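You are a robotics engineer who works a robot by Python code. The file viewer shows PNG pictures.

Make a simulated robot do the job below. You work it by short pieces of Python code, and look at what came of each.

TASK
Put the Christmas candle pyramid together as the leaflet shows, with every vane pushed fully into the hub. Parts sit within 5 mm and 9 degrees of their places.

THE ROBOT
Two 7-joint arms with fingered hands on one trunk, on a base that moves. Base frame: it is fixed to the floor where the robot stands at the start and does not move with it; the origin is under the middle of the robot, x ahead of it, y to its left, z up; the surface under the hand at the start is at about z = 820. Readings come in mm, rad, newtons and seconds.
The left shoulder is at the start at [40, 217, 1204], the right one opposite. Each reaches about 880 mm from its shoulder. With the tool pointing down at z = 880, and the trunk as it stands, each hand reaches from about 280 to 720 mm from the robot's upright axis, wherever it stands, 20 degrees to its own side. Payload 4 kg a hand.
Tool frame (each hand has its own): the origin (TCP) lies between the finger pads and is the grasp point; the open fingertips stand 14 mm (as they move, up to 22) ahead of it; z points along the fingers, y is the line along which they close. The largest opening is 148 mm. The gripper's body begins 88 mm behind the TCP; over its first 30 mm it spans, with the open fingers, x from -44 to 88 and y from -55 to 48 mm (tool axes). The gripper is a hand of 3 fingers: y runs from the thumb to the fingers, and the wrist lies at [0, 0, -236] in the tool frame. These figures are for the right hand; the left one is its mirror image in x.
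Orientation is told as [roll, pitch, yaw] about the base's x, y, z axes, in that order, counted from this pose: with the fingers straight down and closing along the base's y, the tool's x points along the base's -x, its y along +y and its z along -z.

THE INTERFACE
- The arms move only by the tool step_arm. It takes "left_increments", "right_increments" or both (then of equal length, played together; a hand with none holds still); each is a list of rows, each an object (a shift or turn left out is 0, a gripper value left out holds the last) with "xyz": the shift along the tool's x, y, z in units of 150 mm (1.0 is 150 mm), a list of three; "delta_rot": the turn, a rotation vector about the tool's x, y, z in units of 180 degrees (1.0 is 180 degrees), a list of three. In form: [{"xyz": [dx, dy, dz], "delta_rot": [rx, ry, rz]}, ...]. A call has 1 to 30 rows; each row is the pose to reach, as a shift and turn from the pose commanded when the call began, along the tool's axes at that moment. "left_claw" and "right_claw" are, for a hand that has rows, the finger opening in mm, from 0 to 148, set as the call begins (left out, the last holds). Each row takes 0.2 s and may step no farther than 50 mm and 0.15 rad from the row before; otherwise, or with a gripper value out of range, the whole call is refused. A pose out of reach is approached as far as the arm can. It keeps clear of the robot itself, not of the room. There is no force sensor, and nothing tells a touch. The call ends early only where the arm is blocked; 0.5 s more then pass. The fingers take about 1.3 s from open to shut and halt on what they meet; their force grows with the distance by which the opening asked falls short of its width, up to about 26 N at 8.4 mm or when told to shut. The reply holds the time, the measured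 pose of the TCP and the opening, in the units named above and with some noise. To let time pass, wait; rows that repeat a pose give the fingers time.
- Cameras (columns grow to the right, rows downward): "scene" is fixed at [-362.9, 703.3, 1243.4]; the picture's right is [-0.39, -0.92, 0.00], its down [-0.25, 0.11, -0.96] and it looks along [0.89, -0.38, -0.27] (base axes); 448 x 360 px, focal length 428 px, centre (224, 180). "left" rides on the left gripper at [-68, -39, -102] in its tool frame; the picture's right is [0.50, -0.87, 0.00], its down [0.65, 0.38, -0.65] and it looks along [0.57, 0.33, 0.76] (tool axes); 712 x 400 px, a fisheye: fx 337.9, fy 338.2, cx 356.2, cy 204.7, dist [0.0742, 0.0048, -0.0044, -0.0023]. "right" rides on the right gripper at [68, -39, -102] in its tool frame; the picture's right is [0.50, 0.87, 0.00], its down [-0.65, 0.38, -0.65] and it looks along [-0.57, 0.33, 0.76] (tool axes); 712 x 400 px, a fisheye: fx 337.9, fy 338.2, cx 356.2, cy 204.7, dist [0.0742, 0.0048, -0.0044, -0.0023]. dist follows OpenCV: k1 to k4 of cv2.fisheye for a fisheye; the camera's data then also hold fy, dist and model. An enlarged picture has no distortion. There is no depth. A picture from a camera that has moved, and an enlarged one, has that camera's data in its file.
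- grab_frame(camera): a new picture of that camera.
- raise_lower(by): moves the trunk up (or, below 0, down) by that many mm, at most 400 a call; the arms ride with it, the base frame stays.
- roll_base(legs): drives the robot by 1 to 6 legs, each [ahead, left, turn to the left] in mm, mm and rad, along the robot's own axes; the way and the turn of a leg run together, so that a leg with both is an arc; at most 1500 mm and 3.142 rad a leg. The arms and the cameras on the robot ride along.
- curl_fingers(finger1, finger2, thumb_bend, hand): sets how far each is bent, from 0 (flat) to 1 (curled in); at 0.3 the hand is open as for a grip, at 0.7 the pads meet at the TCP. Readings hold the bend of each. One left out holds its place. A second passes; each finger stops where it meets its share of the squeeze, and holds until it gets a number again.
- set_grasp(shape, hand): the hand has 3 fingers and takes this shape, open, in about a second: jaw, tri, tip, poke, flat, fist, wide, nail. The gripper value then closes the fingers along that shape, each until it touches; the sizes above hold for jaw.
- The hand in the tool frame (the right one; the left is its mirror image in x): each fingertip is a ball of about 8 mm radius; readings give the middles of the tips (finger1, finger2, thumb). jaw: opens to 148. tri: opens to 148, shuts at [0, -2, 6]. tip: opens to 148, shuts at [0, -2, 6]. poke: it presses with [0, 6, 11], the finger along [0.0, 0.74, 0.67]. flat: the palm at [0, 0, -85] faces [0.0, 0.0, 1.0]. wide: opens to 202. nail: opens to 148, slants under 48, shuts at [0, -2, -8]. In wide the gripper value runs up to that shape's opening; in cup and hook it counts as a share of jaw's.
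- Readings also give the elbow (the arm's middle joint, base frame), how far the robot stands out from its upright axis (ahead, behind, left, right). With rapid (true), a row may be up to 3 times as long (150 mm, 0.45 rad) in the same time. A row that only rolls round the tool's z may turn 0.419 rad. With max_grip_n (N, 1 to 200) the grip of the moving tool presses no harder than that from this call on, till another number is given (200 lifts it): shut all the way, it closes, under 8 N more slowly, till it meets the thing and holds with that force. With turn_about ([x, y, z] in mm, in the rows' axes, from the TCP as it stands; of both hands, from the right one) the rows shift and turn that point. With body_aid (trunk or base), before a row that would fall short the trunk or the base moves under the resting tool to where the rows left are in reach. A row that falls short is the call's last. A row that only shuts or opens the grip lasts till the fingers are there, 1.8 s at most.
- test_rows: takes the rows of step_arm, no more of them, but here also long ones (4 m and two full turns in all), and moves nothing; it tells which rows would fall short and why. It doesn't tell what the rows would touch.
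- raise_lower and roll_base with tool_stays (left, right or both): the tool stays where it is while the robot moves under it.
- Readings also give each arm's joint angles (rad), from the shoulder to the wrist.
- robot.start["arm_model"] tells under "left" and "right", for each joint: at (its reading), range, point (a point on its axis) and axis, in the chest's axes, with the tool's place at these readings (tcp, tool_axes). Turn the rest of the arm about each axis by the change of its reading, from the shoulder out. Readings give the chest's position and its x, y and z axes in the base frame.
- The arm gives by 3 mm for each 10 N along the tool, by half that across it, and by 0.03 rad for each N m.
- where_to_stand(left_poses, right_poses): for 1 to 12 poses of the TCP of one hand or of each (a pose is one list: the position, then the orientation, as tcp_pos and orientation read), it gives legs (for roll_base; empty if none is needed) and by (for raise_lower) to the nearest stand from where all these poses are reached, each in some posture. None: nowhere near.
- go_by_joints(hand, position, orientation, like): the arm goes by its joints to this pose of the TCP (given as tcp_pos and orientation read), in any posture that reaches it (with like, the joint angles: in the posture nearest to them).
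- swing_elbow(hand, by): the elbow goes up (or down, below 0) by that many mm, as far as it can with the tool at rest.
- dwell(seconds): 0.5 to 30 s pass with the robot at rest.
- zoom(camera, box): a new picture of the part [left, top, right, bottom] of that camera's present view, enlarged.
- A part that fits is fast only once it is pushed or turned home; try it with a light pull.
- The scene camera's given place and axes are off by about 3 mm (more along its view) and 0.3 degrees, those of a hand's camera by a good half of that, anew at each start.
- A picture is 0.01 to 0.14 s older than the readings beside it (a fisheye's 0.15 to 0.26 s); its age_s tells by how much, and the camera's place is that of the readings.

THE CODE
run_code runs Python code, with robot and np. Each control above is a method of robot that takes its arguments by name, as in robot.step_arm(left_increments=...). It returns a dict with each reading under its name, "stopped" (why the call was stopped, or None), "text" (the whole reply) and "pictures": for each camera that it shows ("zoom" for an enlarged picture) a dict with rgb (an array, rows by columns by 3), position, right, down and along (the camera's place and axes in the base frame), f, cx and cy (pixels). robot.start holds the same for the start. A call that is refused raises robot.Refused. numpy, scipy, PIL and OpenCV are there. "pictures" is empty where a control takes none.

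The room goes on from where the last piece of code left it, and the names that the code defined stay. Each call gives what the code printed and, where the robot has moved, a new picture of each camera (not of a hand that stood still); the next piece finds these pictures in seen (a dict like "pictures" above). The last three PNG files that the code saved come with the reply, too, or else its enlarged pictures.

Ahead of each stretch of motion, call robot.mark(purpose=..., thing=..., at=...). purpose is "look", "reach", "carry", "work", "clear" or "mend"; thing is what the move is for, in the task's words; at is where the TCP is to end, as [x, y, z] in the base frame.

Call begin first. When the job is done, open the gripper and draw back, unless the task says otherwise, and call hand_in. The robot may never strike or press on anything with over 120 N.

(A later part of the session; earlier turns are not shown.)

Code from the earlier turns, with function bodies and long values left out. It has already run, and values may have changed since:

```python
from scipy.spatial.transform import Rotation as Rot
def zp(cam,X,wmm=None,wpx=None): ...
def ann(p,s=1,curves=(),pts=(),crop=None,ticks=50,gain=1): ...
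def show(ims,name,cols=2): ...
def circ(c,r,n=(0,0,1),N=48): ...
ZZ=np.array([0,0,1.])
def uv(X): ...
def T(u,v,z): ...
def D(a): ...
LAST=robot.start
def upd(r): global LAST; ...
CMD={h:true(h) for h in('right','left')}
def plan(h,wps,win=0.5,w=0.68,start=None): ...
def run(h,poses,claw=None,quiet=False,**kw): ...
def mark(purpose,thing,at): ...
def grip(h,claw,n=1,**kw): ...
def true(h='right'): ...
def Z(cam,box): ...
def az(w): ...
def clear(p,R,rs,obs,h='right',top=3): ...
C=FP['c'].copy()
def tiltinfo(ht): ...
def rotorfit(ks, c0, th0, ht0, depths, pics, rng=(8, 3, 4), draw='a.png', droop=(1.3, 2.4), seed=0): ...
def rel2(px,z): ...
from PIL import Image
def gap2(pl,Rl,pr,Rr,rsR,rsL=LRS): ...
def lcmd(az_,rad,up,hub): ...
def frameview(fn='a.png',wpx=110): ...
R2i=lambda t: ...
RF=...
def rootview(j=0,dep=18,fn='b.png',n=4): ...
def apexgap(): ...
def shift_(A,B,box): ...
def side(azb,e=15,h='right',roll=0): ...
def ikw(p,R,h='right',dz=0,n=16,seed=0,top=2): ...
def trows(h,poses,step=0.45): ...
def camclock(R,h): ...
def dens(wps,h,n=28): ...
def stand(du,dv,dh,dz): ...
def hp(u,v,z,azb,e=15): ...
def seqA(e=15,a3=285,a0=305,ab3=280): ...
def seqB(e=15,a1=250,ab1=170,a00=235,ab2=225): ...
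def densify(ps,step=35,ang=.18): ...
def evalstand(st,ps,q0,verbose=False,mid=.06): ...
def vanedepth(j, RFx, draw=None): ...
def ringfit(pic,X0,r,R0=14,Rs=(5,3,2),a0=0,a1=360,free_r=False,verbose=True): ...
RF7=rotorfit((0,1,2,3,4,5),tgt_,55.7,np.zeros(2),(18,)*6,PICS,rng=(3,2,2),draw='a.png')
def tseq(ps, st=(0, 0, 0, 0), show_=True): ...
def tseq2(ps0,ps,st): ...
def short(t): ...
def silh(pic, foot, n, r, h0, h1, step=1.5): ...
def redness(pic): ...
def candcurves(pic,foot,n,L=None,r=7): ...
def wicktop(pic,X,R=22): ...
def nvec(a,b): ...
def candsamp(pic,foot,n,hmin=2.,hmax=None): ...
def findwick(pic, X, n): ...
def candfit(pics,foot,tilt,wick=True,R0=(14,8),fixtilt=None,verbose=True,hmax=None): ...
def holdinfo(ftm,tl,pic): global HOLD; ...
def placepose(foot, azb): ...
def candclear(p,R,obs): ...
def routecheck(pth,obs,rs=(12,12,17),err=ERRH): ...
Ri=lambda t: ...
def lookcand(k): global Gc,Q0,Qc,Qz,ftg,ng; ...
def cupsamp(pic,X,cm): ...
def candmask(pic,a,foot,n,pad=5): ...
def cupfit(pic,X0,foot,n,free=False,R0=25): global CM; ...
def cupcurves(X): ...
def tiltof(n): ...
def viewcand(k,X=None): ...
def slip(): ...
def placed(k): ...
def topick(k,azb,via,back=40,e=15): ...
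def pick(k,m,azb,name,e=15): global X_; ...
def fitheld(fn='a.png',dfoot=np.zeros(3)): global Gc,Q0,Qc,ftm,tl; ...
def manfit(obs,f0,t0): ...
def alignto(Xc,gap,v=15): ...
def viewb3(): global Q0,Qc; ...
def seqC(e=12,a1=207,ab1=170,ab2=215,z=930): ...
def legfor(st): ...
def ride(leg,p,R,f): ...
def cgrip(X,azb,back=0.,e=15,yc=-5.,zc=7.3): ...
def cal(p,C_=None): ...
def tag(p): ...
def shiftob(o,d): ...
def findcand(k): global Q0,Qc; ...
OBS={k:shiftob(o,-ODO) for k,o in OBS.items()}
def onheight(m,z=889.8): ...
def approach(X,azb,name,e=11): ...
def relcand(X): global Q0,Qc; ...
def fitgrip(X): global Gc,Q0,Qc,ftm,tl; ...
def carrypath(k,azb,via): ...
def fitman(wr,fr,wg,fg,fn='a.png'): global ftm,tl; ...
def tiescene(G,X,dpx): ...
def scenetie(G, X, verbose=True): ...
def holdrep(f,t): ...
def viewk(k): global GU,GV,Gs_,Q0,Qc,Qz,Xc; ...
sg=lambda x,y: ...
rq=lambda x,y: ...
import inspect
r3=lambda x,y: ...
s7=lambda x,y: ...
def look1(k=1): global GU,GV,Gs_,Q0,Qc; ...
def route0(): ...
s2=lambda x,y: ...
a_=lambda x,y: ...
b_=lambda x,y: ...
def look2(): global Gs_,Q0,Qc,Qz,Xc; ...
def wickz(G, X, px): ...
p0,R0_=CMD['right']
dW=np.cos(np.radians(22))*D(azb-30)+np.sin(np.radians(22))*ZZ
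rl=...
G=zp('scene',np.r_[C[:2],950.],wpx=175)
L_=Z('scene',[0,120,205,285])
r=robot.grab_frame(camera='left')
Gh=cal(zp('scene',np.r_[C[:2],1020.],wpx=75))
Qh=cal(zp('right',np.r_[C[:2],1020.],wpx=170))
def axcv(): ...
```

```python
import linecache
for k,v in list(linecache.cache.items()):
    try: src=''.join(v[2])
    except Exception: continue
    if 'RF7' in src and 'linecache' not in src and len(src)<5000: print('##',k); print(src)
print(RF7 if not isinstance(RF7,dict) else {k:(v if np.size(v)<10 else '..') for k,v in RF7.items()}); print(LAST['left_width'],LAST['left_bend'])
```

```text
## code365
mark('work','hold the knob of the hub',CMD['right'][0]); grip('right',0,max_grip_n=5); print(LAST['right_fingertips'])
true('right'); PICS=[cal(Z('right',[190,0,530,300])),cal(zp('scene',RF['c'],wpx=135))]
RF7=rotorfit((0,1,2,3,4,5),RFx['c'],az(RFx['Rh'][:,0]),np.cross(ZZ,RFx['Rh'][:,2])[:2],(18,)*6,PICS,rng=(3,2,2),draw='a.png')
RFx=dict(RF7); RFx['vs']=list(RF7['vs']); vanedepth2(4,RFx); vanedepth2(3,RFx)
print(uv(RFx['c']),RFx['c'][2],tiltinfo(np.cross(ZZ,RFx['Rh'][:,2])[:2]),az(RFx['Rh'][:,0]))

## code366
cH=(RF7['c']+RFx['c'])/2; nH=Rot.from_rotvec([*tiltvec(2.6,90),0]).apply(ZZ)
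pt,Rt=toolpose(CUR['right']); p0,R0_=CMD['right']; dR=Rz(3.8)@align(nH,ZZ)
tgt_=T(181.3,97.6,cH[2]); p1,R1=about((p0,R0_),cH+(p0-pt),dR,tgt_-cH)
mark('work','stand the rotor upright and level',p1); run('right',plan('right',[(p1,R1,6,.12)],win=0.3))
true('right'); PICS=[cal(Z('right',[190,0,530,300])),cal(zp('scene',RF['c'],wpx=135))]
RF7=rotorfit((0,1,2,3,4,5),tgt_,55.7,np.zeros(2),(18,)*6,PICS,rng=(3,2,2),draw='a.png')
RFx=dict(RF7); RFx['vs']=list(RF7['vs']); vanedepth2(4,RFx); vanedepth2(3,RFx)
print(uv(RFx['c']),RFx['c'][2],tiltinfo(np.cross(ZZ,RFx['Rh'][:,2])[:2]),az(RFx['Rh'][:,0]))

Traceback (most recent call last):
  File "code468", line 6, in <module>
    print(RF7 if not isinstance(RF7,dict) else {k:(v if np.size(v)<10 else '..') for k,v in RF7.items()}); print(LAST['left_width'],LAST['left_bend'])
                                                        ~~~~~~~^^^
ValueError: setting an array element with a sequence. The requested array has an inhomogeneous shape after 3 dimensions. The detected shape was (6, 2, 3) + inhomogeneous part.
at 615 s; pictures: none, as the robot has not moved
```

```python
true('right'); PICS=[cal(Z('right',[400,0,700,260])),cal(zp('scene',RF['c'],wpx=135))]
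c0=RF7['c']+D(200)*2.5
RF8=rotorfit((0,1,2,3,4,5),c0,az(RF7['Rh'][:,0]),np.zeros(2),(18,)*6,PICS[1:],rng=(3,2,2),draw='a.png')
RFy=dict(RF8); RFy['vs']=list(RF8['vs'])
print(uv(RFy['c'])-uv(C),RFy['c'][2],tiltinfo(np.cross(ZZ,RFy['Rh'][:,2])[:2]),az(RFy['Rh'][:,0]))
print(LAST['left_width'],LAST['left_bend'])
```

```text
hub [179.9  95.4] 1046.0 th 53.5 tilt (1.61, 298.0) vanes(out,pitch,yaw) [[-0.5, -0.1, -0.8], [-1.4, -0.7, 1.3], [-0.2, -1.1, 0.9], [-0.3, -0.6, 1.3], [-0.5, -1.2, 1.1], [0.5, 0.6, -0.5]] n [465]
[-1.22 -2.14] 1045.9694159914739 (1.61, 298.0) 53.47299831877166
27.7 [0.67, 0.47, 0.56]
at 615 s; pictures: a.png
```

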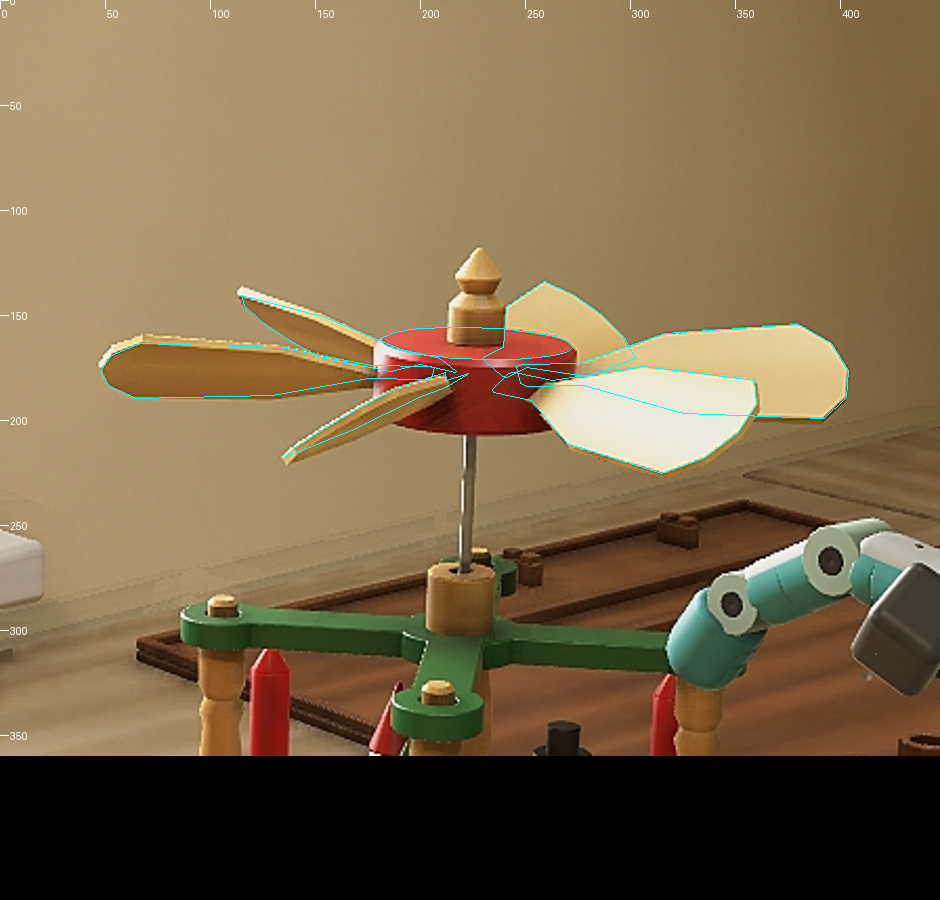

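```python
mark('clear','left hand, job finished',CMD['left'][0]); print(np.linalg.norm(CMD['left'][0]-np.array(LAST['left_tcp_pos'])))
r=upd(robot.step_arm(left_increments=[{'xyz':[0,0,0]}],left_claw=60)); print(r['stopped'],r['left_width'],r['right_width'])
G=zp('scene',np.r_[C[:2],950.],wpx=175); show([ann(G,3,gain=1.2)],'b.png')
```

```text
7.450298996942853
None 59.1 73.4
at 616 s; pictures: scene, left, b.png
```

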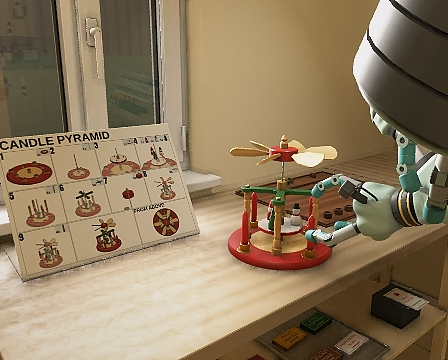

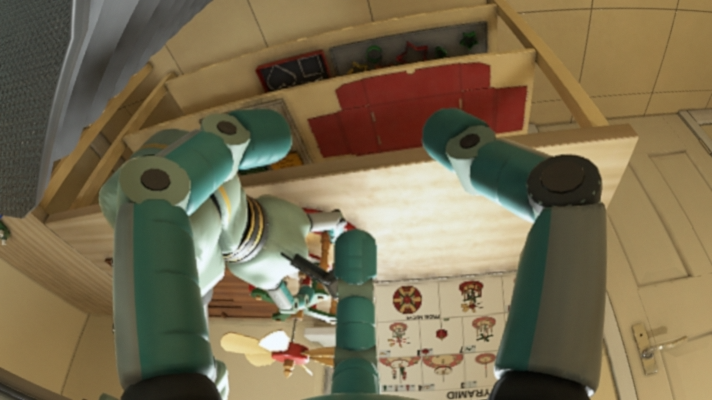

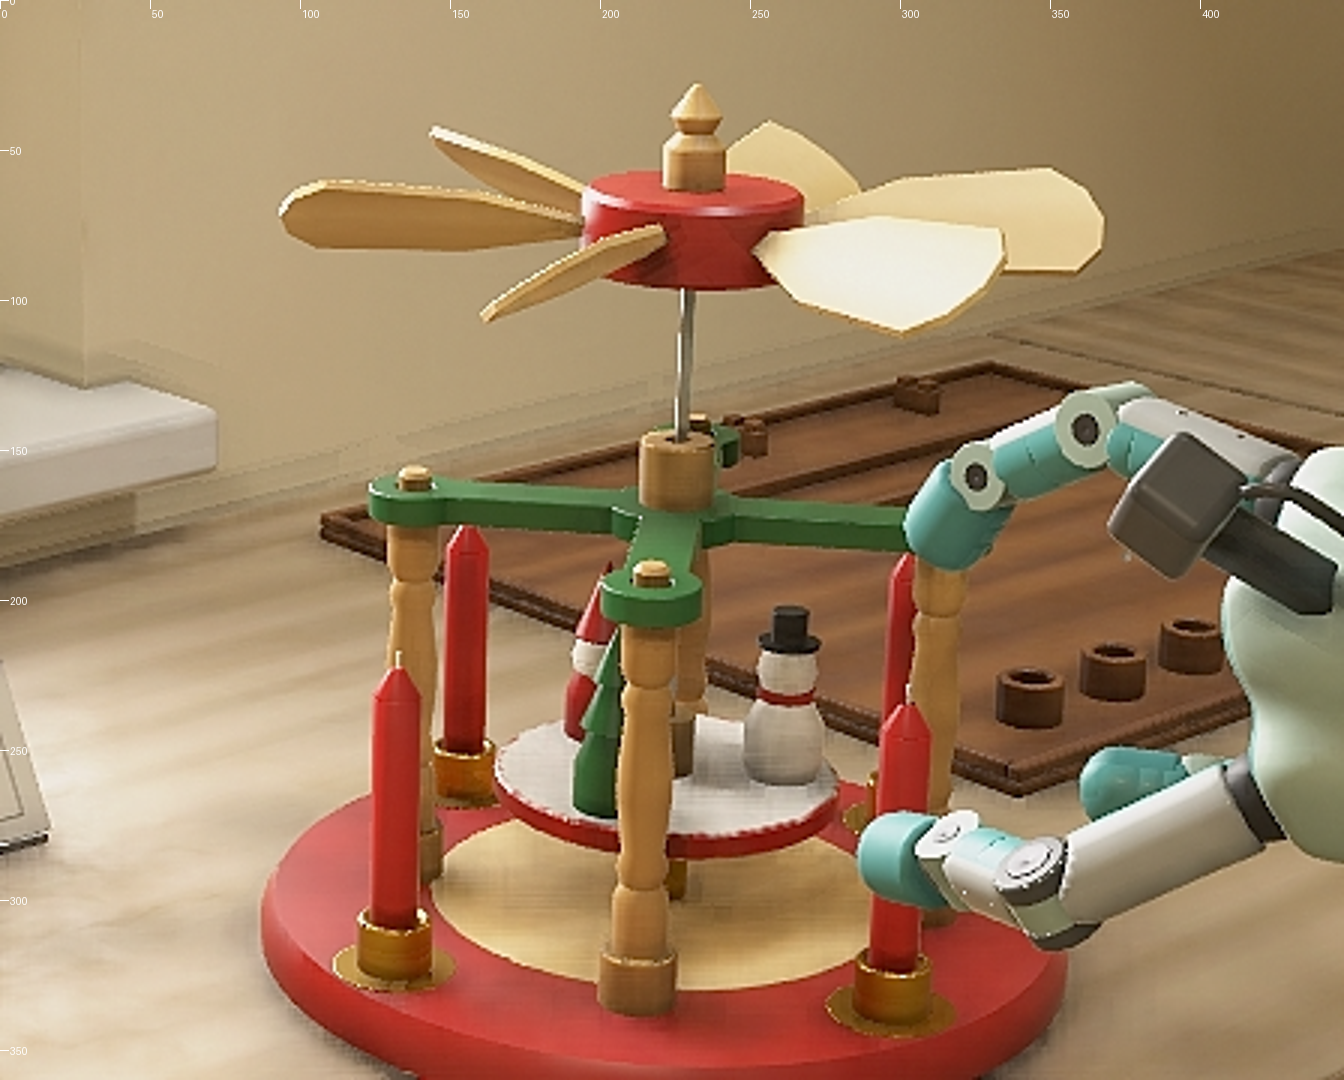

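Request:
hand_in()

```text
Handed in.
```

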